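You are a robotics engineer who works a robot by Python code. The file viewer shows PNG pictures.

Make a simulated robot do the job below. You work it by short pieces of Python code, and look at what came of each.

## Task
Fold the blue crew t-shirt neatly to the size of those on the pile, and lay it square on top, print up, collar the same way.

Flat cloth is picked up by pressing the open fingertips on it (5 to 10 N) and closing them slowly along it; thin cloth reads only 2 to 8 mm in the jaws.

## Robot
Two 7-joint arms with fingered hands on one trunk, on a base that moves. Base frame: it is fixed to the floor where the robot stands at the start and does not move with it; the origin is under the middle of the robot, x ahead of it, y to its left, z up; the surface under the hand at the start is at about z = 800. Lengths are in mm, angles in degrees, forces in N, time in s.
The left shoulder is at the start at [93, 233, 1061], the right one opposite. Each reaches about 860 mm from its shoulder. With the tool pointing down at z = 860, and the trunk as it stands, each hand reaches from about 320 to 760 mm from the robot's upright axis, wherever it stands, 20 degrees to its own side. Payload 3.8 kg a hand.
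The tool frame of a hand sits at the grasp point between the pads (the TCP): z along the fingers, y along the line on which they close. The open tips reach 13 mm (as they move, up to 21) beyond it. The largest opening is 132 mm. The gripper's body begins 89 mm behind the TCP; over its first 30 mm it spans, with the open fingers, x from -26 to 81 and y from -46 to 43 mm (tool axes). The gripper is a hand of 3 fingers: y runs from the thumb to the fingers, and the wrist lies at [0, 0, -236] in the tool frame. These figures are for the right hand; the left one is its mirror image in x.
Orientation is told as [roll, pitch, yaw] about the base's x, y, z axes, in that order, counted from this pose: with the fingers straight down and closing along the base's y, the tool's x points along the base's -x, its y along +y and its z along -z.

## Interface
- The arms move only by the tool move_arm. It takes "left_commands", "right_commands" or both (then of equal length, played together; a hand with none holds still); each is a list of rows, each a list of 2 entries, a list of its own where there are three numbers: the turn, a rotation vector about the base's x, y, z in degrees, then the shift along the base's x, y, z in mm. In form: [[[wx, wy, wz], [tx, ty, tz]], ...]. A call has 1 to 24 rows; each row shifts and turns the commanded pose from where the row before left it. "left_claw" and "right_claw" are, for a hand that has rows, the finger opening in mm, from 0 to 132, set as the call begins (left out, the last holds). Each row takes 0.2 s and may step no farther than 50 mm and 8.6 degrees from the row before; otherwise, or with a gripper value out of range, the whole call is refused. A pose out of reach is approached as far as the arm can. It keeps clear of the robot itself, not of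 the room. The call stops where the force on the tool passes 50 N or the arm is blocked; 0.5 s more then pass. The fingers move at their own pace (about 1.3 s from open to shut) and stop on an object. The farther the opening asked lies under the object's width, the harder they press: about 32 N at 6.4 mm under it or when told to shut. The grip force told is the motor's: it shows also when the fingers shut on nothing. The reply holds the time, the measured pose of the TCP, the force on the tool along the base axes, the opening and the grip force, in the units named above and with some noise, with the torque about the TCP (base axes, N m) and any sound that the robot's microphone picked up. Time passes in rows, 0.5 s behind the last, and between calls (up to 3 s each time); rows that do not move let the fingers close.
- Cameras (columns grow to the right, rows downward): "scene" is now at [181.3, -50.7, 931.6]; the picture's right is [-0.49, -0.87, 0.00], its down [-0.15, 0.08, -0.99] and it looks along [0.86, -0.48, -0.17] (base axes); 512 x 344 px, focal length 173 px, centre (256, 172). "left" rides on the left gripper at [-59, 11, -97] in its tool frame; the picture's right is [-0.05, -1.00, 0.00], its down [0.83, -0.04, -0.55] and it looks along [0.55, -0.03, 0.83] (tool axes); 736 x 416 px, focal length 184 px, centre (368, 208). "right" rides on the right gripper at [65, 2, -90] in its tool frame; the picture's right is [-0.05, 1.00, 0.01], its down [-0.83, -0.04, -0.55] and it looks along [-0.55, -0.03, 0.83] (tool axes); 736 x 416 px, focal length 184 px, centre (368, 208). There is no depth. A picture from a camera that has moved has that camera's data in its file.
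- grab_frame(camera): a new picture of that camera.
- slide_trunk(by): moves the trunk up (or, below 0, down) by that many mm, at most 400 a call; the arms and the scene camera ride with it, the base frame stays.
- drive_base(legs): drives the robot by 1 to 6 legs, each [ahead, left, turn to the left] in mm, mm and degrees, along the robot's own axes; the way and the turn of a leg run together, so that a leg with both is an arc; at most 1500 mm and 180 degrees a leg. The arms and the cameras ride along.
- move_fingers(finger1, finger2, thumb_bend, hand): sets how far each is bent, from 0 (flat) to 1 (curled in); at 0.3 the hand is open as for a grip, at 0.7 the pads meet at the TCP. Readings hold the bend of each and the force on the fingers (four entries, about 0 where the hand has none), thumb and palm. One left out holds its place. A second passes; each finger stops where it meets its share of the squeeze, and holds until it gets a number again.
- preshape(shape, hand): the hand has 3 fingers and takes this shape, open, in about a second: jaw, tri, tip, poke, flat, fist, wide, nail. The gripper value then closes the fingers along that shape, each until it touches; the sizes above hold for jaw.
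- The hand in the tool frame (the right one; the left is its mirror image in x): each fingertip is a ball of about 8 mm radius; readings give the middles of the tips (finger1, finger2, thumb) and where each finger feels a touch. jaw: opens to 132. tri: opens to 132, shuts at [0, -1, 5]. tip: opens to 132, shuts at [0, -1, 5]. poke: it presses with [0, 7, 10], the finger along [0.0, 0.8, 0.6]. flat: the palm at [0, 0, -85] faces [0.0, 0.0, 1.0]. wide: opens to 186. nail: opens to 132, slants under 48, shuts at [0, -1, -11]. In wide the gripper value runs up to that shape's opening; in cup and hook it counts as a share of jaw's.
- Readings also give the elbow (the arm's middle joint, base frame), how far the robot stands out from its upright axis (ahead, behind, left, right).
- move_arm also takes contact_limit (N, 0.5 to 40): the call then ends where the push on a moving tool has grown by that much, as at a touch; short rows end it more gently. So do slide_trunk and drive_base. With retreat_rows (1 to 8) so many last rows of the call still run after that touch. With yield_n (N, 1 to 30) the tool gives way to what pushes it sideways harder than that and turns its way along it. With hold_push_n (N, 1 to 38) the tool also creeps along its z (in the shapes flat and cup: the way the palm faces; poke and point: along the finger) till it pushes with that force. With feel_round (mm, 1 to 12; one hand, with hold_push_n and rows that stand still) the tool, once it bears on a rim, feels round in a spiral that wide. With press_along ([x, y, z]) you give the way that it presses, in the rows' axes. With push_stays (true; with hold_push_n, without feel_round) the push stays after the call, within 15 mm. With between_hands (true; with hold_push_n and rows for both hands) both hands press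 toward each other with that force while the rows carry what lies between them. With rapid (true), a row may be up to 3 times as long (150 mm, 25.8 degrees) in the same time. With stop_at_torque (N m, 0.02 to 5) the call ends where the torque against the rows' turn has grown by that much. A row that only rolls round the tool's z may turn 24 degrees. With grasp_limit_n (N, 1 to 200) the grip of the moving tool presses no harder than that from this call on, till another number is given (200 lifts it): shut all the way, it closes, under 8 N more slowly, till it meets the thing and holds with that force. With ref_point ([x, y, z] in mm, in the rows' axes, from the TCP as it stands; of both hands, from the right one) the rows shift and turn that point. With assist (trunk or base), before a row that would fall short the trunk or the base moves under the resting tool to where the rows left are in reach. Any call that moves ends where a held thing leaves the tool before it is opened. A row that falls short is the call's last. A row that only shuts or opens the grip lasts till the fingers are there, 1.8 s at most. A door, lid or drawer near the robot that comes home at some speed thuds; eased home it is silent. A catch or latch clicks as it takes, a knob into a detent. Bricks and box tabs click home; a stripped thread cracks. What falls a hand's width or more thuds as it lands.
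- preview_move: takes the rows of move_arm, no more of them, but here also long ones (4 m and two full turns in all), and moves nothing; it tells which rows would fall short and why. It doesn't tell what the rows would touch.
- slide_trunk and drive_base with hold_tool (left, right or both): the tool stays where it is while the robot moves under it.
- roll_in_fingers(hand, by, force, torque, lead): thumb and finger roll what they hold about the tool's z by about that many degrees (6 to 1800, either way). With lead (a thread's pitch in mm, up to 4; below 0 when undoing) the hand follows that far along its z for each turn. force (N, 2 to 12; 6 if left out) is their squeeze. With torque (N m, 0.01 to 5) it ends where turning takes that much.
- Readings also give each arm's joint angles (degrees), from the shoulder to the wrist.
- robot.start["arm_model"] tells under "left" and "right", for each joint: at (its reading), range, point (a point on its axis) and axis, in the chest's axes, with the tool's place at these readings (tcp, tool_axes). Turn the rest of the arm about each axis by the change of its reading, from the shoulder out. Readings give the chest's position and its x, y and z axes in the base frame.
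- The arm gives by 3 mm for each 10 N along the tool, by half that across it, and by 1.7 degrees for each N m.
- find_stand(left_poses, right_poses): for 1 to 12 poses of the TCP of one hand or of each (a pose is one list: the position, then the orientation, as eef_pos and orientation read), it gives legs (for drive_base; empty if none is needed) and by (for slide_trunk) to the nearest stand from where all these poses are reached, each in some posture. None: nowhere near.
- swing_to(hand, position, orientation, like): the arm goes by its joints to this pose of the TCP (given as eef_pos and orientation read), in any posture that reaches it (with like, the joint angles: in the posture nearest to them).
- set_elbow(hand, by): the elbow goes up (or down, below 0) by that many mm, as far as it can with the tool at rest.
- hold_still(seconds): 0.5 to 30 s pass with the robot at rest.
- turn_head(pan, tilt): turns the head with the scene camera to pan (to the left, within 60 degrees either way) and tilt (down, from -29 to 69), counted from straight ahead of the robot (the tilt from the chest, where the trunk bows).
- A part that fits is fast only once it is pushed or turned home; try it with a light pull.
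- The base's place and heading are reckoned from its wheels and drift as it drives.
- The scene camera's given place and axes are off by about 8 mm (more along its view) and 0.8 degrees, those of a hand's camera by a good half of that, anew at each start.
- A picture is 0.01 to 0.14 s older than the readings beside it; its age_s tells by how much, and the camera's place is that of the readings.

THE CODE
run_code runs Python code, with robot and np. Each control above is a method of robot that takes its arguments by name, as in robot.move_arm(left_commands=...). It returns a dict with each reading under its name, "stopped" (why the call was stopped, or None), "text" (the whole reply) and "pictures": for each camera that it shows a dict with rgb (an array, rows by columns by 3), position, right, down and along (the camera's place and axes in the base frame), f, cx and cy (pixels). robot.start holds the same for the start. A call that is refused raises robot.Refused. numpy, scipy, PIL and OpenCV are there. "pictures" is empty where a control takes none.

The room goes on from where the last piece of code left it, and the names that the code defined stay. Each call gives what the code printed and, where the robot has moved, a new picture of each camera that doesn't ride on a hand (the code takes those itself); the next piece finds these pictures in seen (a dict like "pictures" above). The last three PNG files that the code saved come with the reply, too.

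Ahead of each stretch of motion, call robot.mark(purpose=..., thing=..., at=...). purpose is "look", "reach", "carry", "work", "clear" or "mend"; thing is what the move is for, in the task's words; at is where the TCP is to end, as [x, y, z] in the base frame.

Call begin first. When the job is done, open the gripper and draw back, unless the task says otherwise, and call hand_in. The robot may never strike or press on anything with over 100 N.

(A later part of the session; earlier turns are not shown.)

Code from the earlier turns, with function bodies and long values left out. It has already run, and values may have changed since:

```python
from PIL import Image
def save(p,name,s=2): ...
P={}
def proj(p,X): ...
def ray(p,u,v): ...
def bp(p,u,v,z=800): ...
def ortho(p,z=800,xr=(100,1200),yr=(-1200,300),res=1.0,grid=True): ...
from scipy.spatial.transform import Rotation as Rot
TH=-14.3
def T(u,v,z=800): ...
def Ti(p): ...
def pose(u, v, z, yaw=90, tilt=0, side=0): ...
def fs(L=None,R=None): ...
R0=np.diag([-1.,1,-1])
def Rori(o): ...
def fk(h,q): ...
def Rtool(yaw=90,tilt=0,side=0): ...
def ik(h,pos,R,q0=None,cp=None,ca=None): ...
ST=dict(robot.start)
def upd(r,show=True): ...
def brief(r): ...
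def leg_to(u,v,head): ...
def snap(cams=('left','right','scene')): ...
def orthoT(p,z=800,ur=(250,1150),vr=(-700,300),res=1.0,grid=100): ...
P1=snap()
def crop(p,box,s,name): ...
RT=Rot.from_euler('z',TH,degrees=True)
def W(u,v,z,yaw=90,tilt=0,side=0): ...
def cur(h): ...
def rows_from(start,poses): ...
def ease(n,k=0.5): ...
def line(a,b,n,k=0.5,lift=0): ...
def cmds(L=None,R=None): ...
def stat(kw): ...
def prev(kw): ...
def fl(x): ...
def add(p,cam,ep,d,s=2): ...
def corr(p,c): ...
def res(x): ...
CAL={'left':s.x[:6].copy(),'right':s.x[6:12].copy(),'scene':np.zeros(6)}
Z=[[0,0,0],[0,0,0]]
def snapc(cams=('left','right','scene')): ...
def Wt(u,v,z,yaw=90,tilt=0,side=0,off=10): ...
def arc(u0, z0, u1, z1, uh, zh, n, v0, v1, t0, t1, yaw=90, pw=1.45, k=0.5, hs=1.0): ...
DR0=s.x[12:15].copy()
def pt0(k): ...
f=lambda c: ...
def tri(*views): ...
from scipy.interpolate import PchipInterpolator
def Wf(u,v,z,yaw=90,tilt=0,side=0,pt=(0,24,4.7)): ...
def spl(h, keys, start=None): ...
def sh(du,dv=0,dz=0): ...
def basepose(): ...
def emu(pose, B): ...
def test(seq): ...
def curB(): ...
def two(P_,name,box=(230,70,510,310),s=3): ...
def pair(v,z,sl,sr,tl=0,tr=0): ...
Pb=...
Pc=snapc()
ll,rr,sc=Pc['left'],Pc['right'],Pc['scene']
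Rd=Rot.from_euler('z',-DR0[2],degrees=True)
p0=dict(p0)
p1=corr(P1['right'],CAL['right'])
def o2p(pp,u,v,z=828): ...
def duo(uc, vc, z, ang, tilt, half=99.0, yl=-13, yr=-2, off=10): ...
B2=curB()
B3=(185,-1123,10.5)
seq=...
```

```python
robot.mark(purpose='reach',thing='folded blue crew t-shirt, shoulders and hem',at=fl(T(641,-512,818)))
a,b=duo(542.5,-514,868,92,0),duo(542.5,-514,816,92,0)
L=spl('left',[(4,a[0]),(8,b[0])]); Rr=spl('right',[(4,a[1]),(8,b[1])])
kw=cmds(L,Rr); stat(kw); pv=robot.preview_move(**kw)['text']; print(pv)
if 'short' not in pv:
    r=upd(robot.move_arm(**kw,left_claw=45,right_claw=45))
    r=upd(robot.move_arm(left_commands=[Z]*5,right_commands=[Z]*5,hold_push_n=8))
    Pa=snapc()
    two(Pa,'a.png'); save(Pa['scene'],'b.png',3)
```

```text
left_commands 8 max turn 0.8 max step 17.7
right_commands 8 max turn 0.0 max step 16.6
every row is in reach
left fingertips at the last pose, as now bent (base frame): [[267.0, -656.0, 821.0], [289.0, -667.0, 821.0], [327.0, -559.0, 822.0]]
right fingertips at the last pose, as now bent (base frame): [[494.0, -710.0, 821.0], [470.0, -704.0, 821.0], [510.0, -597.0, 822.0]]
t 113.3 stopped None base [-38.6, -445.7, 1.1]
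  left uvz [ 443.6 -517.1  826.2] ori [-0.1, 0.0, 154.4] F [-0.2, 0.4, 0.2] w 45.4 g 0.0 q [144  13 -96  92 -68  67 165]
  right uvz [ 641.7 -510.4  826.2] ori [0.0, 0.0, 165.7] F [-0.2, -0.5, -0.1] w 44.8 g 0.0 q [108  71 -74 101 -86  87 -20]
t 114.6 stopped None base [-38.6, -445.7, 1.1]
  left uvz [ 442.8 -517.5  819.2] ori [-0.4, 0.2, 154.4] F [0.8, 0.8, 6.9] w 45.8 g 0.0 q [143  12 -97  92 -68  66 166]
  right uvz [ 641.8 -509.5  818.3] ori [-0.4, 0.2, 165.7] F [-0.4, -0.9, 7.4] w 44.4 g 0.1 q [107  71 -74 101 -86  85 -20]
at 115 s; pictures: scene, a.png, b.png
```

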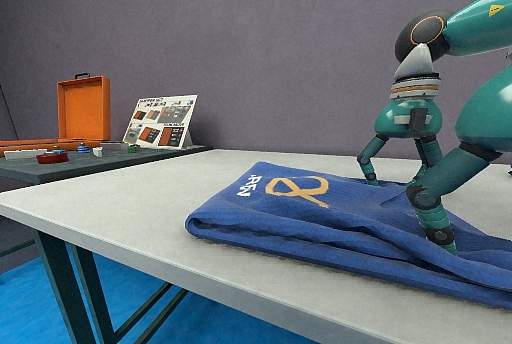

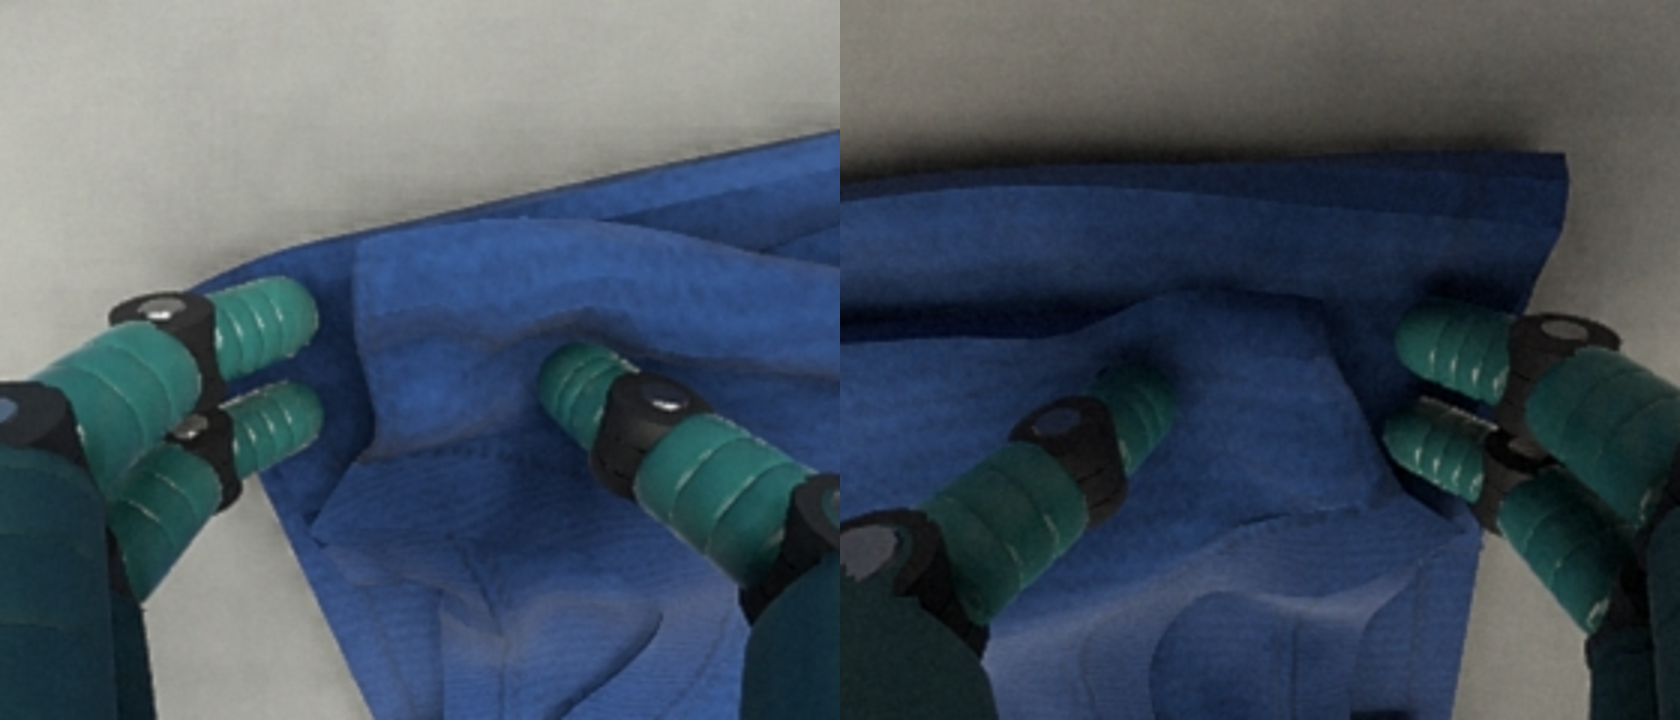

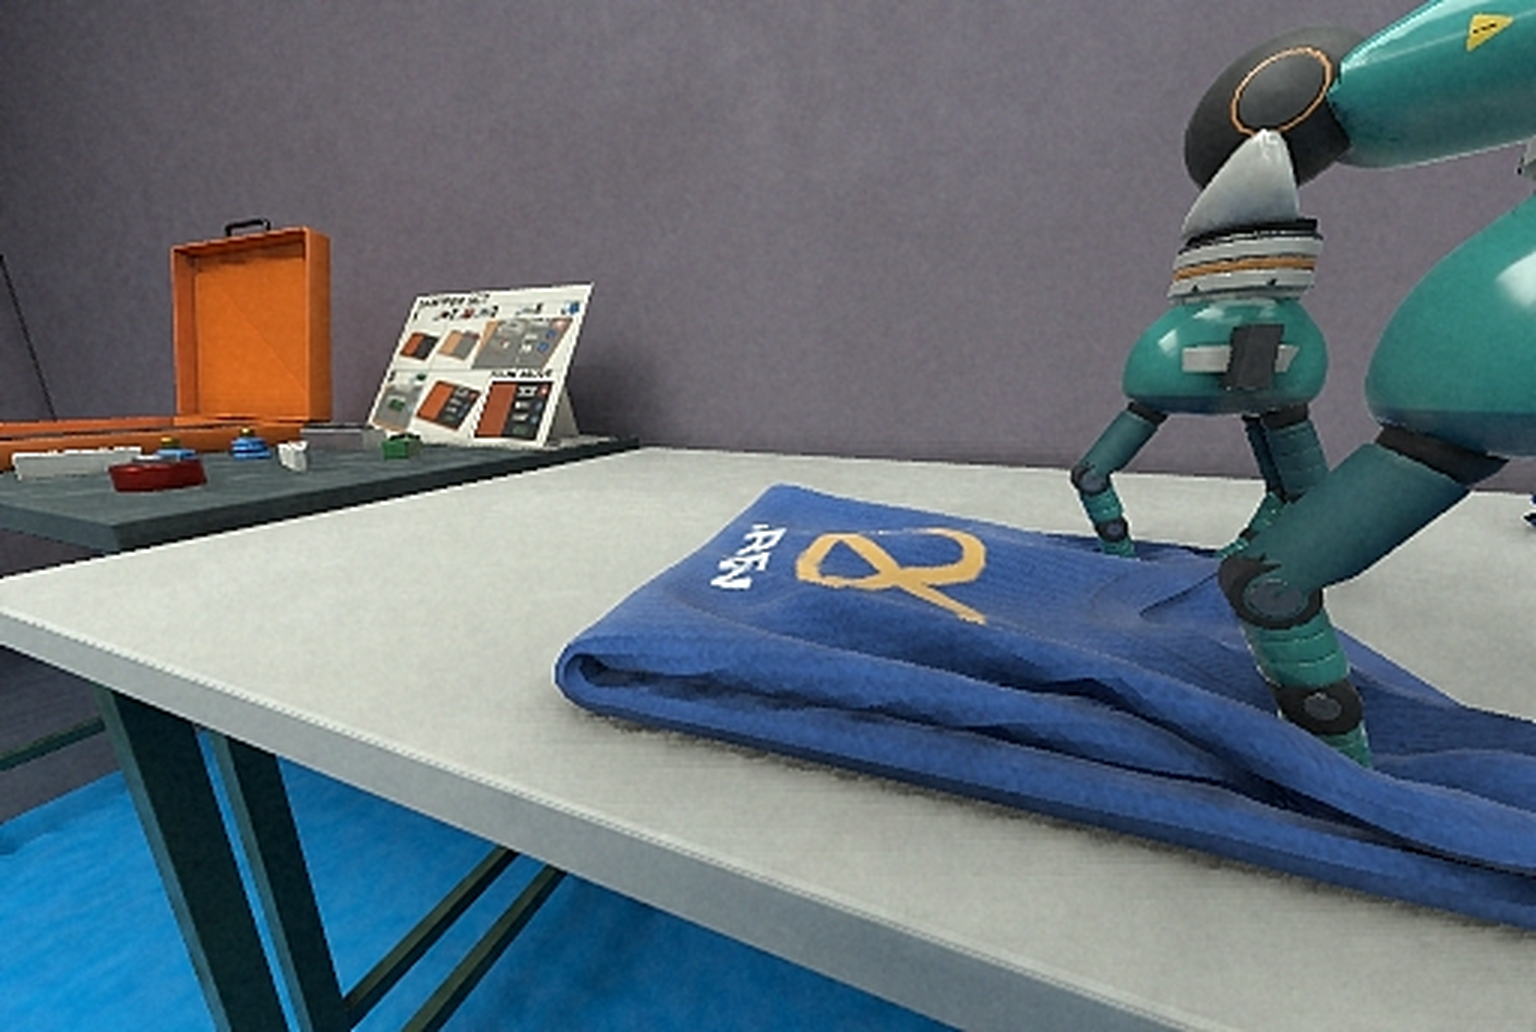

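```python
for h in('left','right'): print(h,np.round(Ti(ST[h+'_wrist_torque']),3),ST[h+'_force'],ST[h+'_fingertips'])
```

```text
left [0.055 0.066 0.03 ] [0.8, 0.8, 6.9] [[-12.0, 29.6, 4.5], [11.6, 30.0, 5.5], [0.7, -31.8, 3.7]]
right [ 0.175 -0.038 -0.01 ] [-0.4, -0.9, 7.4] [[11.9, 29.9, 5.2], [-12.2, 30.2, 4.9], [-0.5, -30.2, 3.9]]
at 115 s; pictures: none, as the robot has not moved
```

```python
robot.mark(purpose='work',thing='folded blue crew t-shirt: pinch shoulders and hem together',at=fl(T(641,-494,818)))
def rot_u(d): return fl(T(d,0,0))
r=upd(robot.move_arm(left_commands=[[rot_u(1.3),[0,0,0]],Z],right_commands=[[rot_u(2.5),[0,0,0]],Z],hold_push_n=9))
rows=[Z]+[sh(0,3.0)]*6+[Z]*3
r=upd(robot.move_arm(left_commands=rows,right_commands=rows,hold_push_n=9,left_claw=0,right_claw=0,grasp_limit_n=7.5))
print(r['left_fingertips'],r['right_fingertips'])
Pa=snapc()
two(Pa,'a.png'); save(Pa['scene'],'b.png',3)
```

```text
t 115.6 stopped None base [-38.6, -445.7, 1.1]
  left uvz [ 443.4 -517.6  818.7] ori [-1.7, -0.2, 154.5] F [-0.1, 1.1, 8.2] w 44.8 g 0.0 q [143  11 -97  90 -68  68 166]
  right uvz [ 641.8 -510.3  817.9] ori [-2.6, 0.0, 165.7] F [-0.3, -1.5, 7.5] w 44.4 g 0.0 q [106  72 -73 102 -86  84 -21]
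t 118.1 stopped None base [-38.6, -445.7, 1.1]
  left uvz [ 442.7 -501.6  818.3] ori [-1.4, -0.1, 154.5] F [-0.6, -2.1, 8.8] w 13.4 g 5.7 q [143  14 -98  94 -69  67 166]
  right uvz [ 641.2 -492.6  817.9] ori [-2.6, -0.1, 165.8] F [-1.5, -2.1, 7.0] w 12.1 g 7.6 q [106  69 -73 101 -86  84 -19]
[[-12.1, 2.7, 5.8], [11.6, 5.0, 5.9], [0.2, -28.2, 3.9]] [[11.9, 11.2, 5.1], [-12.6, 11.1, 5.1], [0.0, -15.1, 2.6]]
at 118 s; pictures: scene, a.png, b.png
```

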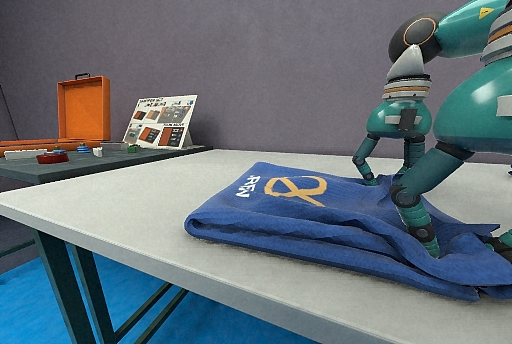

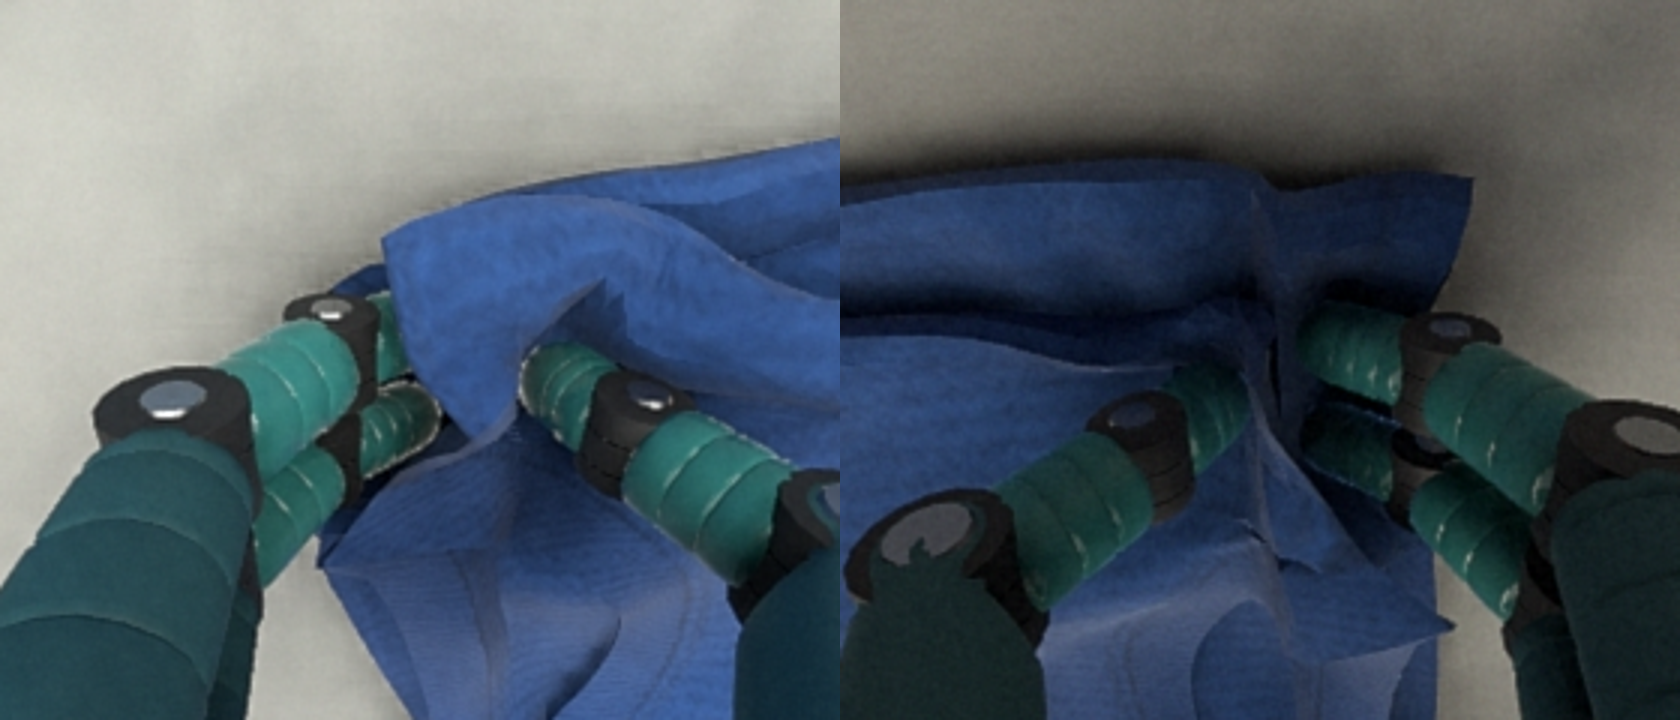

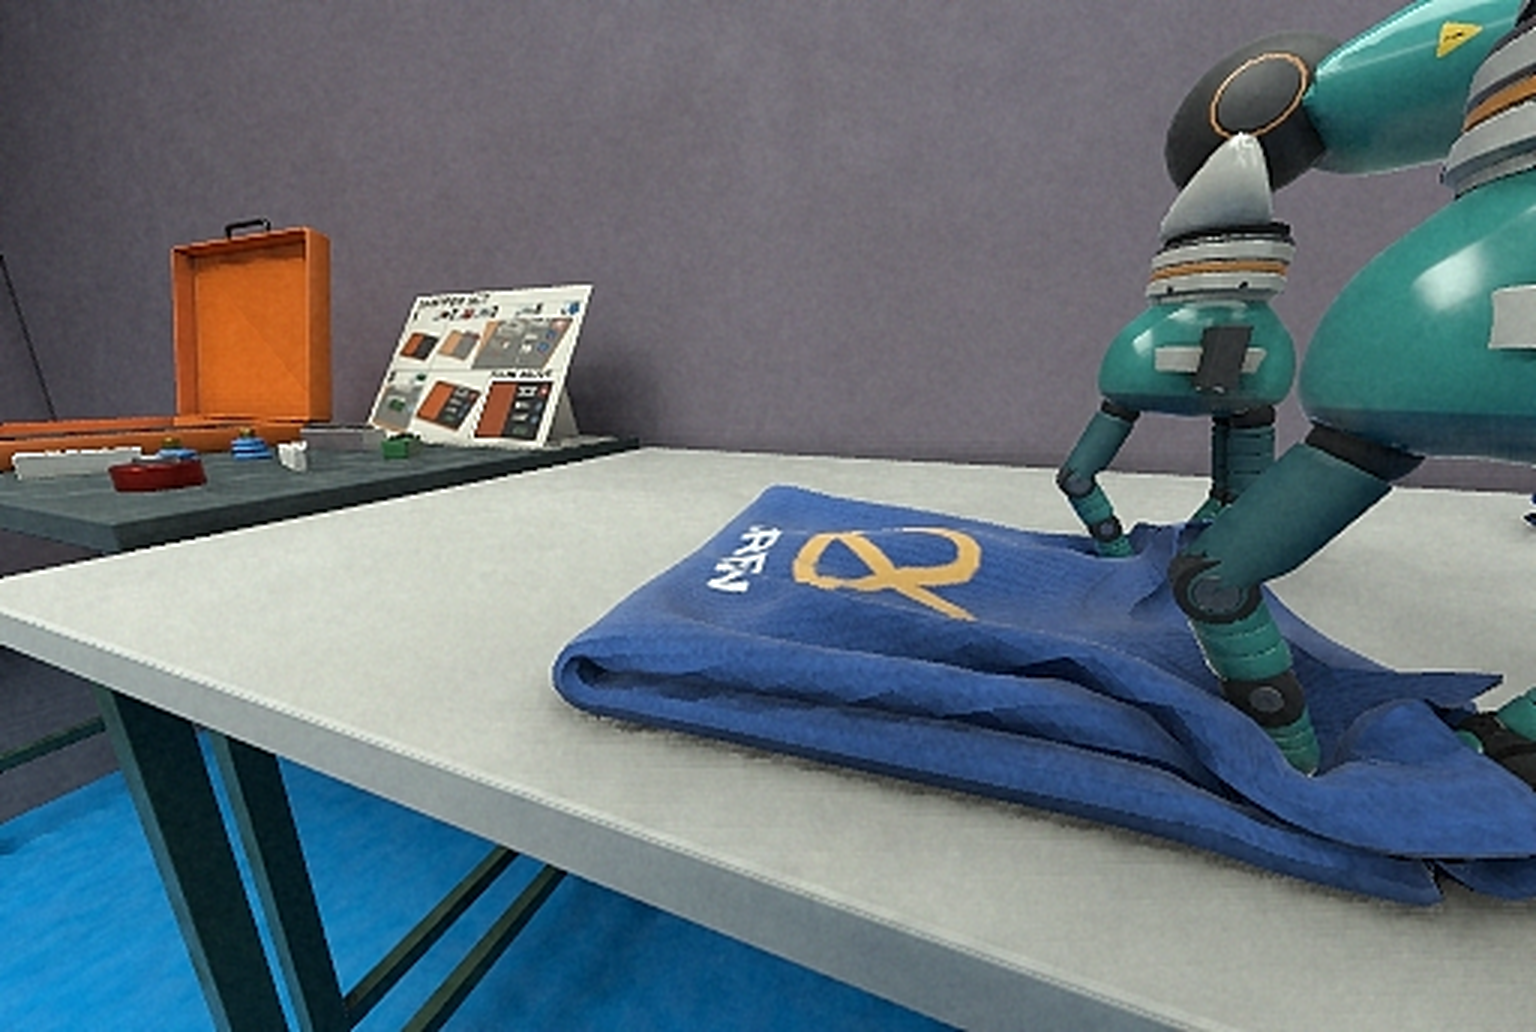

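```python
r=upd(robot.move_arm(left_commands=[Z]*4,right_commands=[Z]*4,hold_push_n=6,left_claw=0,right_claw=0,grasp_limit_n=25))
print(r['left_fingertips'],r['right_fingertips'])
robot.mark(purpose='carry',thing='folded blue crew t-shirt',at=fl(T(660,-1035,850)))
a=duo(542,-478,872,92,3)
kw=cmds(line(cur('left'),a[0],5),line(cur('right'),a[1],5)); stat(kw)
r=upd(robot.move_arm(**kw))
print(r['left_fingertips'],r['right_fingertips'])
Pa=snapc()
save(Pa['left'],'a.png'); save(Pa['right'],'b.png'); save(Pa['scene'],'c.png',3)
```

```text
t 119.8 stopped None base [-38.6, -445.7, 1.1]
  left uvz [ 443.3 -500.8  817.7] ori [-1.3, -0.2, 154.5] F [-0.1, -1.3, 6.1] w 8.7 g 24.8 q [143  14 -98  94 -69  67 166]
  right uvz [ 640.9 -492.6  817.9] ori [-2.5, -0.1, 165.8] F [-1.5, -1.4, 5.9] w 9.2 g 25.2 q [106  69 -73 101 -86  84 -19]
[[-12.5, -3.7, 3.8], [11.9, -1.4, 3.1], [0.8, -19.7, 1.8]] [[12.4, 8.0, 5.3], [-12.4, 10.0, 5.5], [-0.2, -11.9, 3.0]]
left_commands 5 max turn 0.4 max step 17.0
right_commands 5 max turn 0.1 max step 16.9
t 121.2 stopped None base [-38.6, -445.7, 1.1]
  left uvz [ 443.5 -480.3  879.6] ori [-2.7, -0.7, 155.0] F [0.4, 0.5, -0.3] w 7.8 g 25.2 q [148  20 -94  96 -63  73 164]
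  right uvz [ 641.5 -474.7  878.7] ori [-2.9, 0.0, 165.8] F [-0.4, -0.1, -0.5] w 9.0 g 24.5 q [112  68 -70  98 -82  91 -18]
[[-12.5, -3.7, 3.8], [12.0, -2.1, 3.0], [0.8, -19.7, 1.8]] [[12.4, 8.0, 5.3], [-12.1, 8.9, 4.4], [0.0, -12.9, 2.9]]
at 121 s; pictures: scene, a.png, b.png, c.png
```

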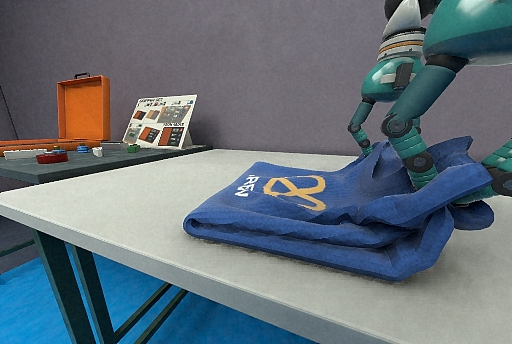

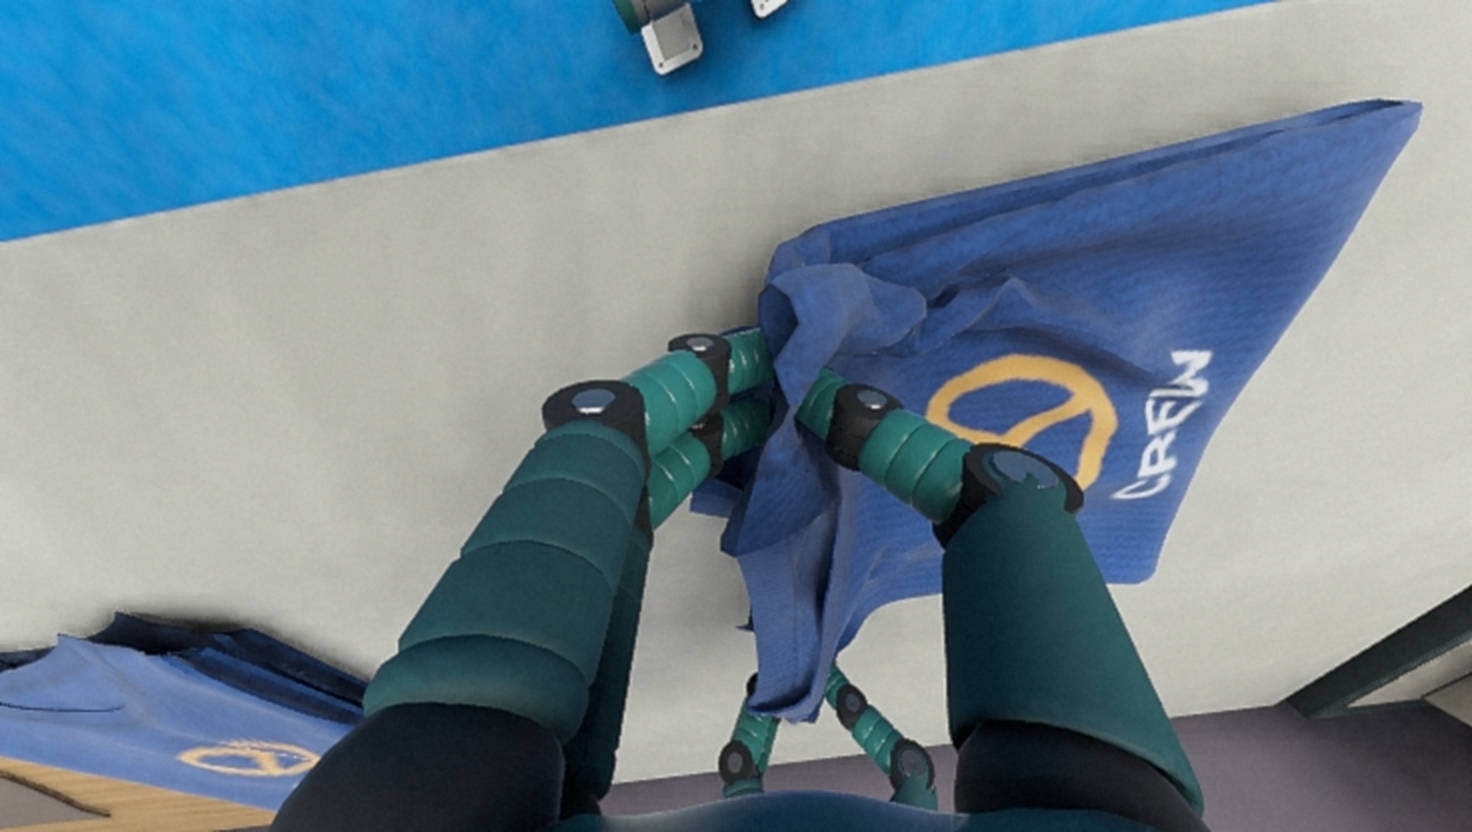

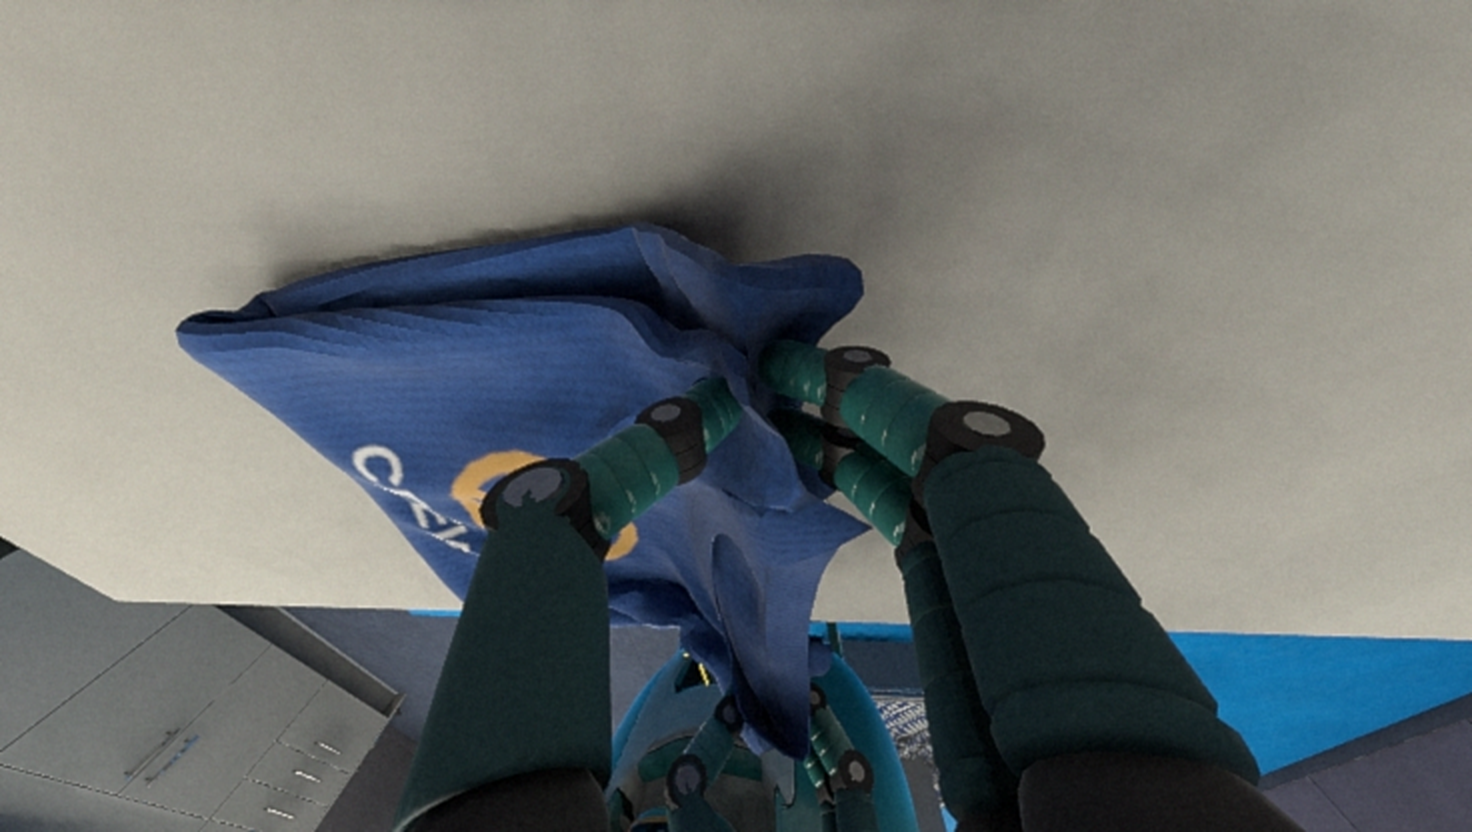

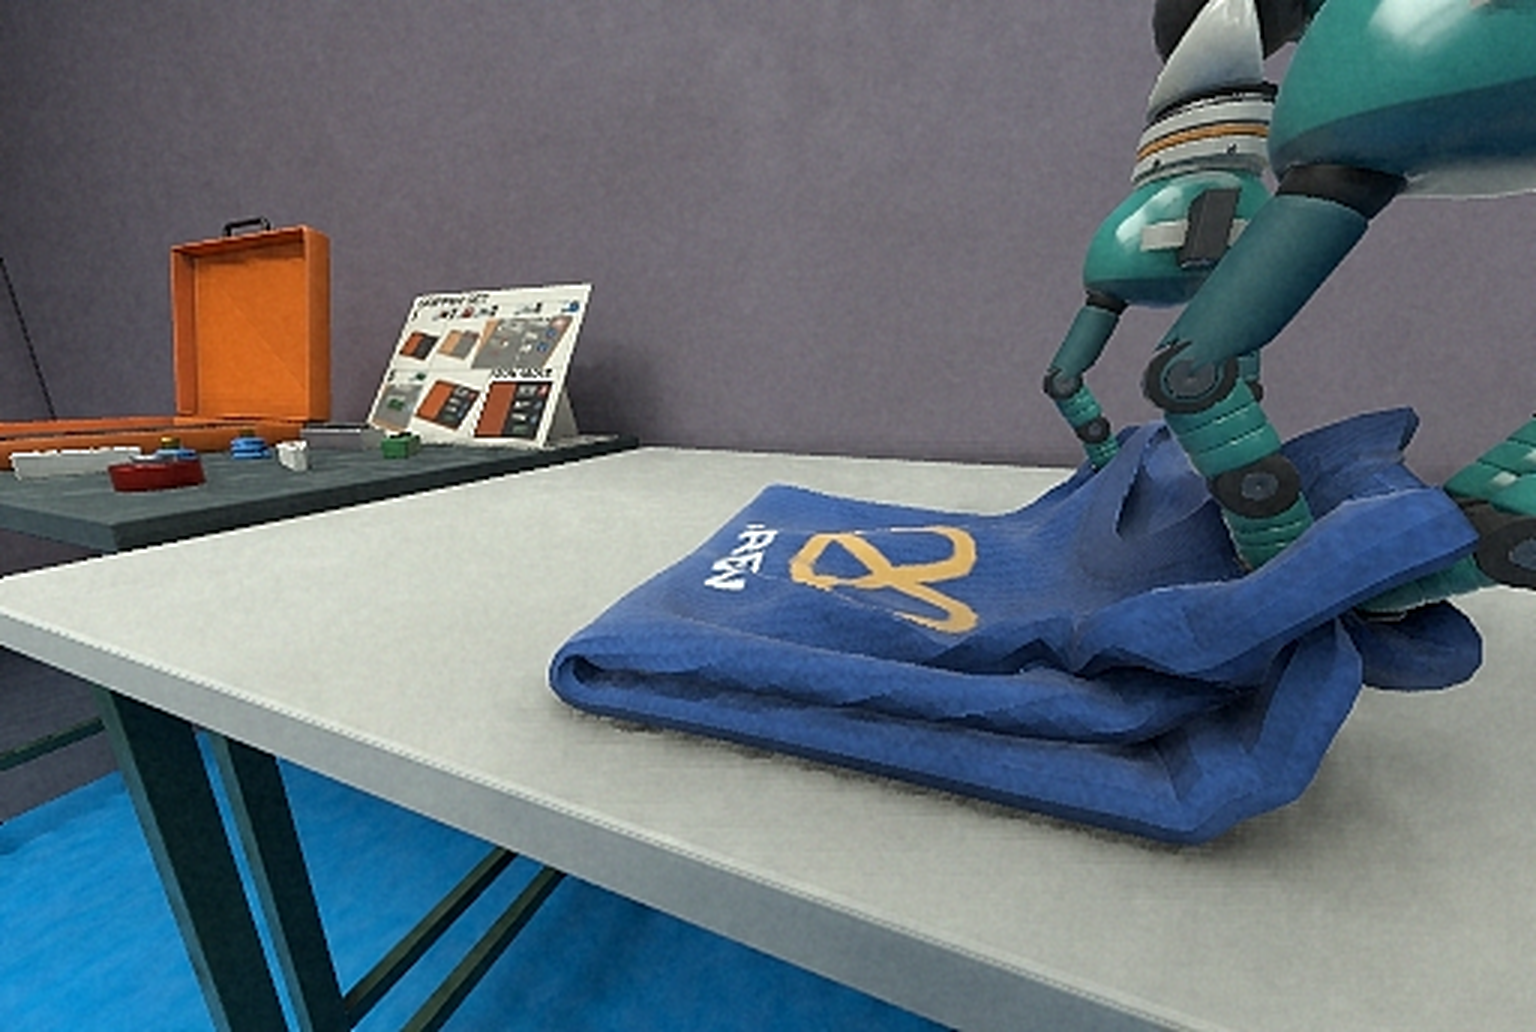

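```python
keys=[(4,(543,-440,955,92,6)),(8,(552,-380,1040,87,12)),(12,(590,-325,1108,70,21)),(17,(680,-280,1146,41,35)),(22,(765,-250,1152,15.4,47))]
def duopath(keys,first):
    t=[0]+[k[0] for k in keys]; f=PchipInterpolator(t,np.array([first]+[k[1] for k in keys],float))
    ps=[duo(*f(i)) for i in range(1,t[-1]+1)]
    return [p[0] for p in ps],[p[1] for p in ps]
L,Rr=duopath(keys,(542,-478,872,92,3))
kw=cmds(L,Rr); stat(kw); pv=robot.preview_move(**kw)['text']; print(pv)
if 'short' not in pv:
    r=upd(robot.move_arm(**kw))
    Pa=snapc()
    save(Pa['left'],'a.png'); save(Pa['right'],'b.png'); save(Pa['scene'],'c.png',3)
```

```text
left_commands 22 max turn 6.8 max step 31.4
right_commands 22 max turn 6.8 max step 25.7
every row is in reach
left fingertips at the last pose, as now bent (base frame): [[676.0, -321.0, 1160.0], [672.0, -345.0, 1156.0], [685.0, -337.0, 1171.0]]
right fingertips at the last pose, as now bent (base frame): [[672.0, -542.0, 1149.0], [672.0, -518.0, 1149.0], [685.0, -530.0, 1166.0]]
t 126.5 stopped None base [-38.5, -445.6, 1.1]
  left uvz [ 731.  -156.5 1158.8] ori [-46.3, -10.1, 82.2] F [-0.1, 0.5, -0.6] w 7.0 g 25.2 q [148  52 -88  74 -99  76  42]
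  right uvz [ 784.6 -347.2 1159.2] ori [-47.1, -1.6, 89.6] F [-0.6, 0.3, -0.7] w 8.2 g 25.1 q [ 140   51  -73   73 -108   83   55]
at 127 s; pictures: scene, a.png, b.png, c.png
```

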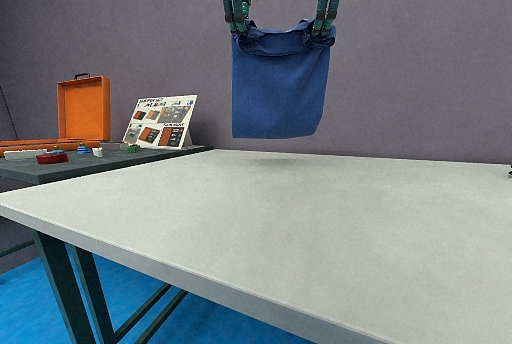

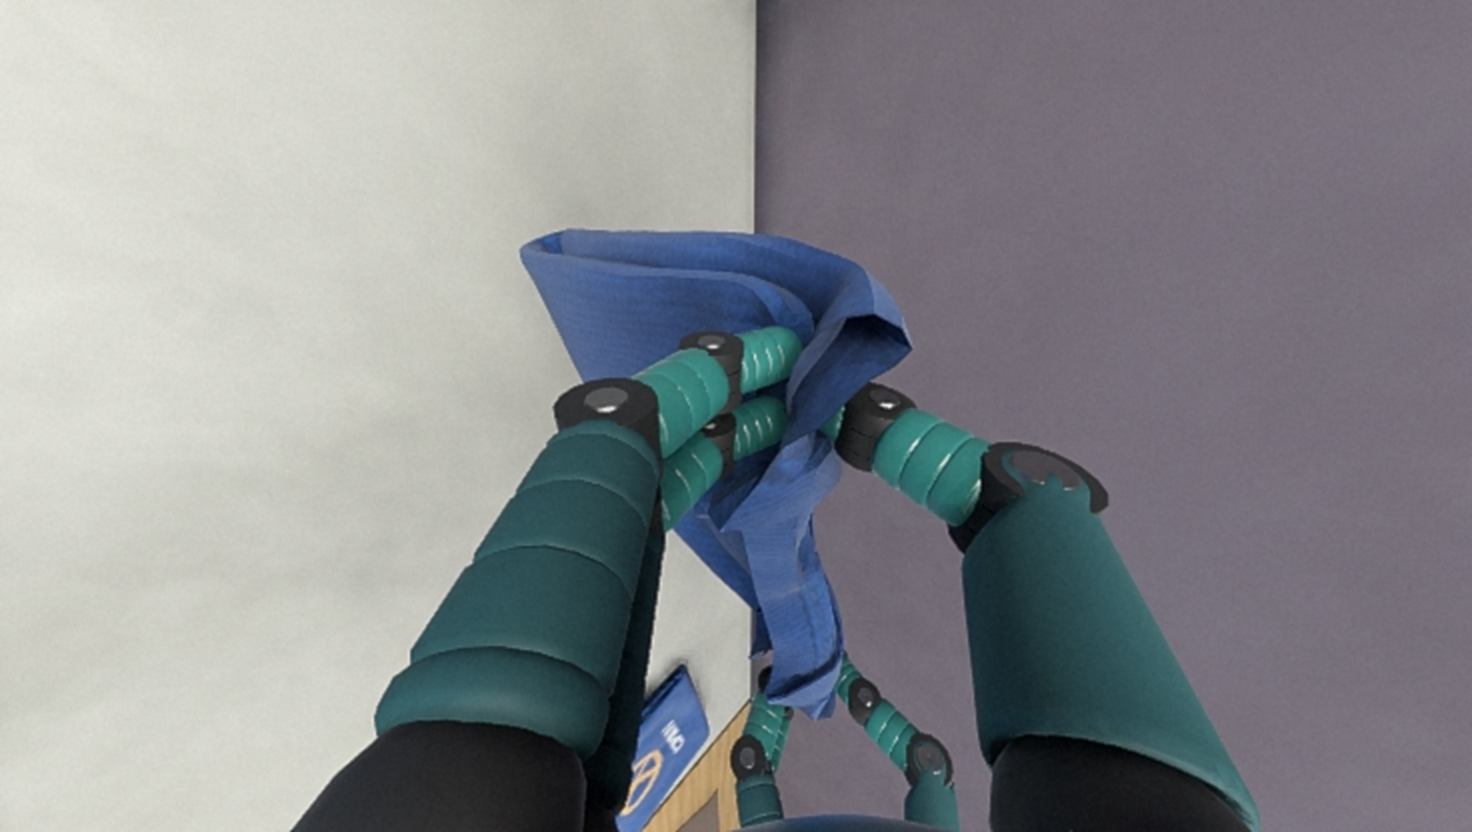

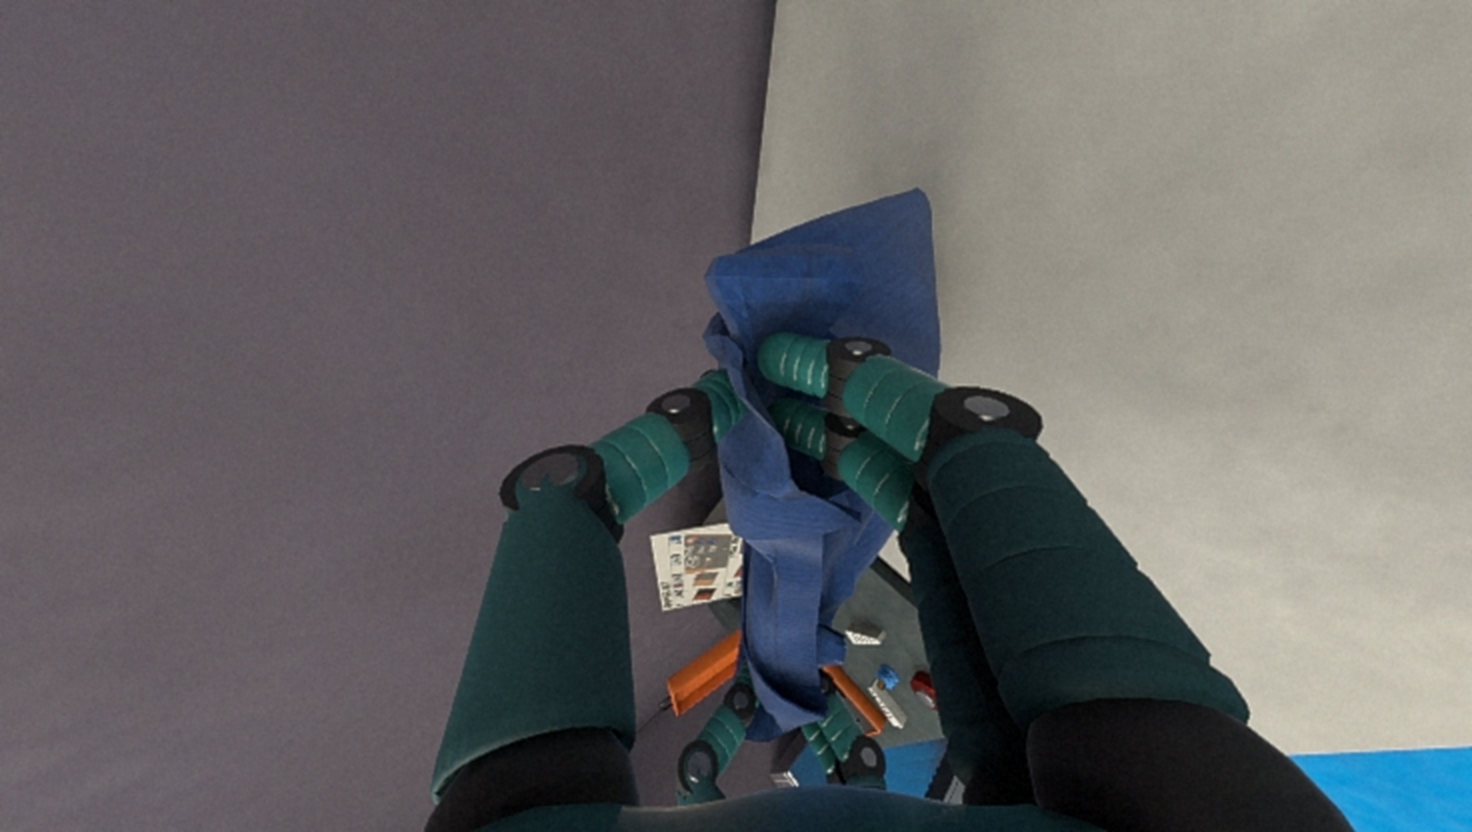

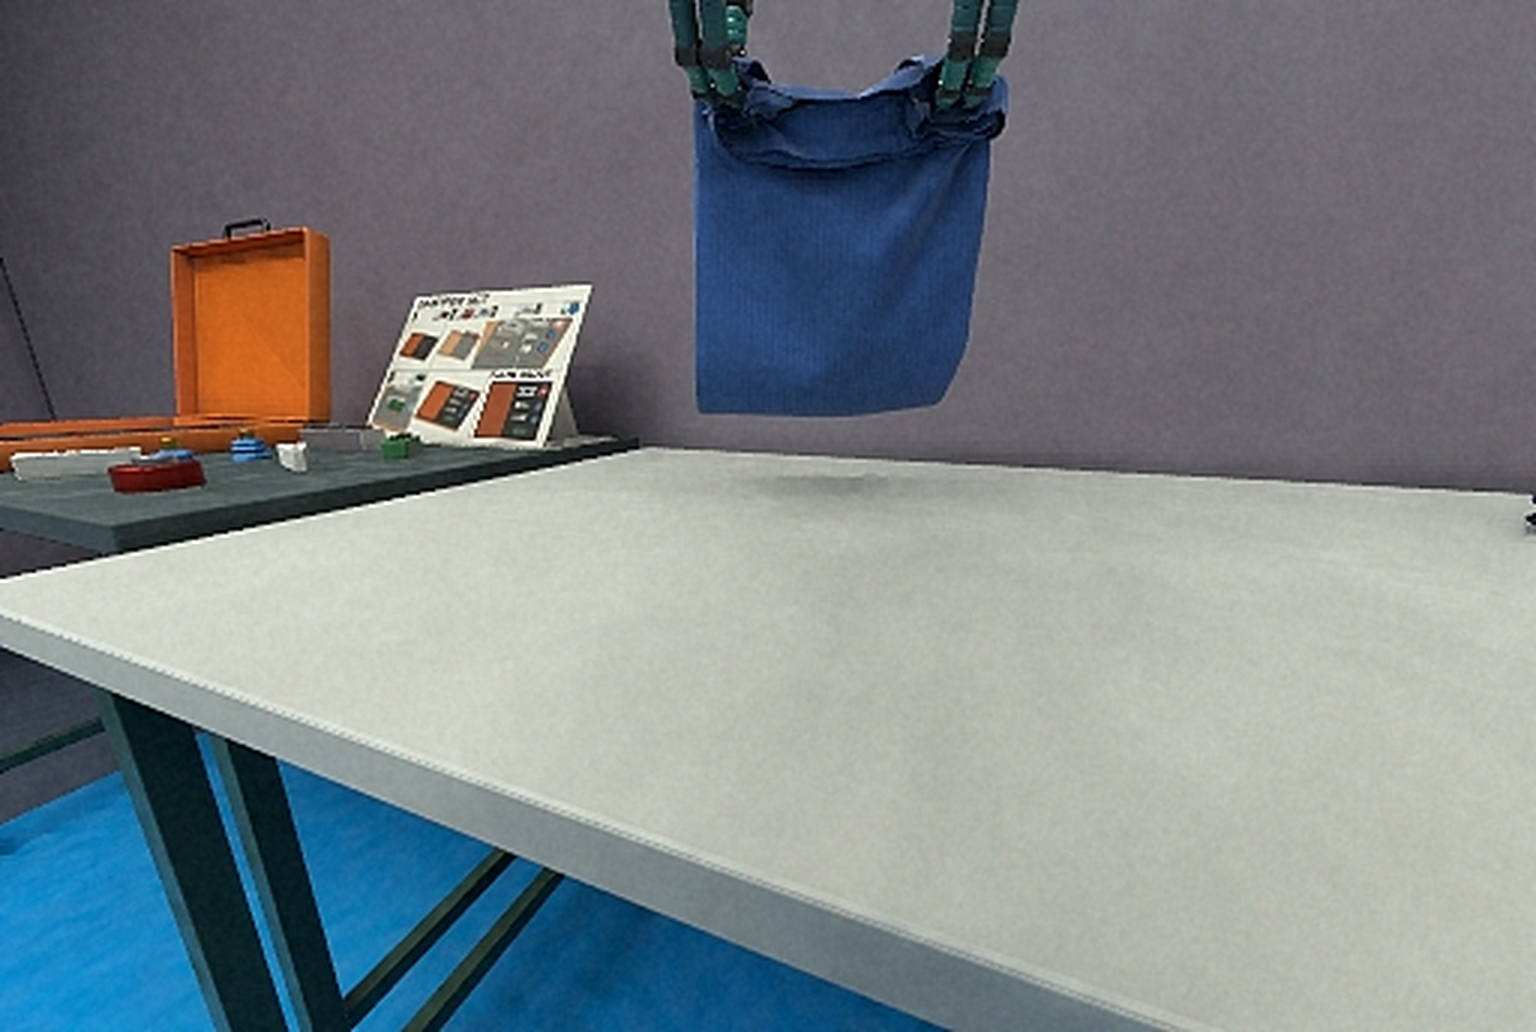

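```python
print('bottom left',tri((Pa['left'],525/2,250/2),(Pa['scene'],698/3,411/3)),'bottom right',tri((Pa['right'],922/2,190/2),(Pa['scene'],943/3,401/3)))
r=upd(robot.drive_base(legs=[leg_to(180,-1124,TH+10.5)]))
print(curB())
Pa=snapc()
save(Pa['scene'],'c.png',3)
Image.fromarray(np.hstack([orthoT(Pa[c],z=830,ur=(520,1020),vr=(-1240,-790),res=0.6,grid=50) for c in('left','right')])).save('a.png')
two(Pa,'b.png',box=(150,20,590,416),s=2)
```

```text
bottom left (array([ 759.4, -108.6,  896.2]), array([0.3, 0.3])) bottom right (array([ 867.1, -354.1,  906.2]), array([4.1, 4.1]))
t 138.0 stopped stopped in leg 1: the robot was blocked (the scanner: something stands in the base's way); the commanded pose is now the measured one base [-93.0, -1042.3, -3.2]
  left uvz [ 849.8 -799.8 1158. ] ori [-46.4, -9.7, 77.6] F [-0.4, 0.4, -0.7] w 6.9 g 25.0 q [148  53 -87  74 -99  75  42]
  right uvz [ 887.8 -993.9 1159.2] ori [-47.1, -1.6, 85.2] F [-0.7, 0.3, -0.5] w 8.2 g 25.3 q [ 140   52  -73   73 -108   83   55]
(np.float64(167.32860794007604), np.float64(-1032.976005028595), 11.100000000000001)
at 138 s; pictures: scene, c.png, a.png, b.png
```

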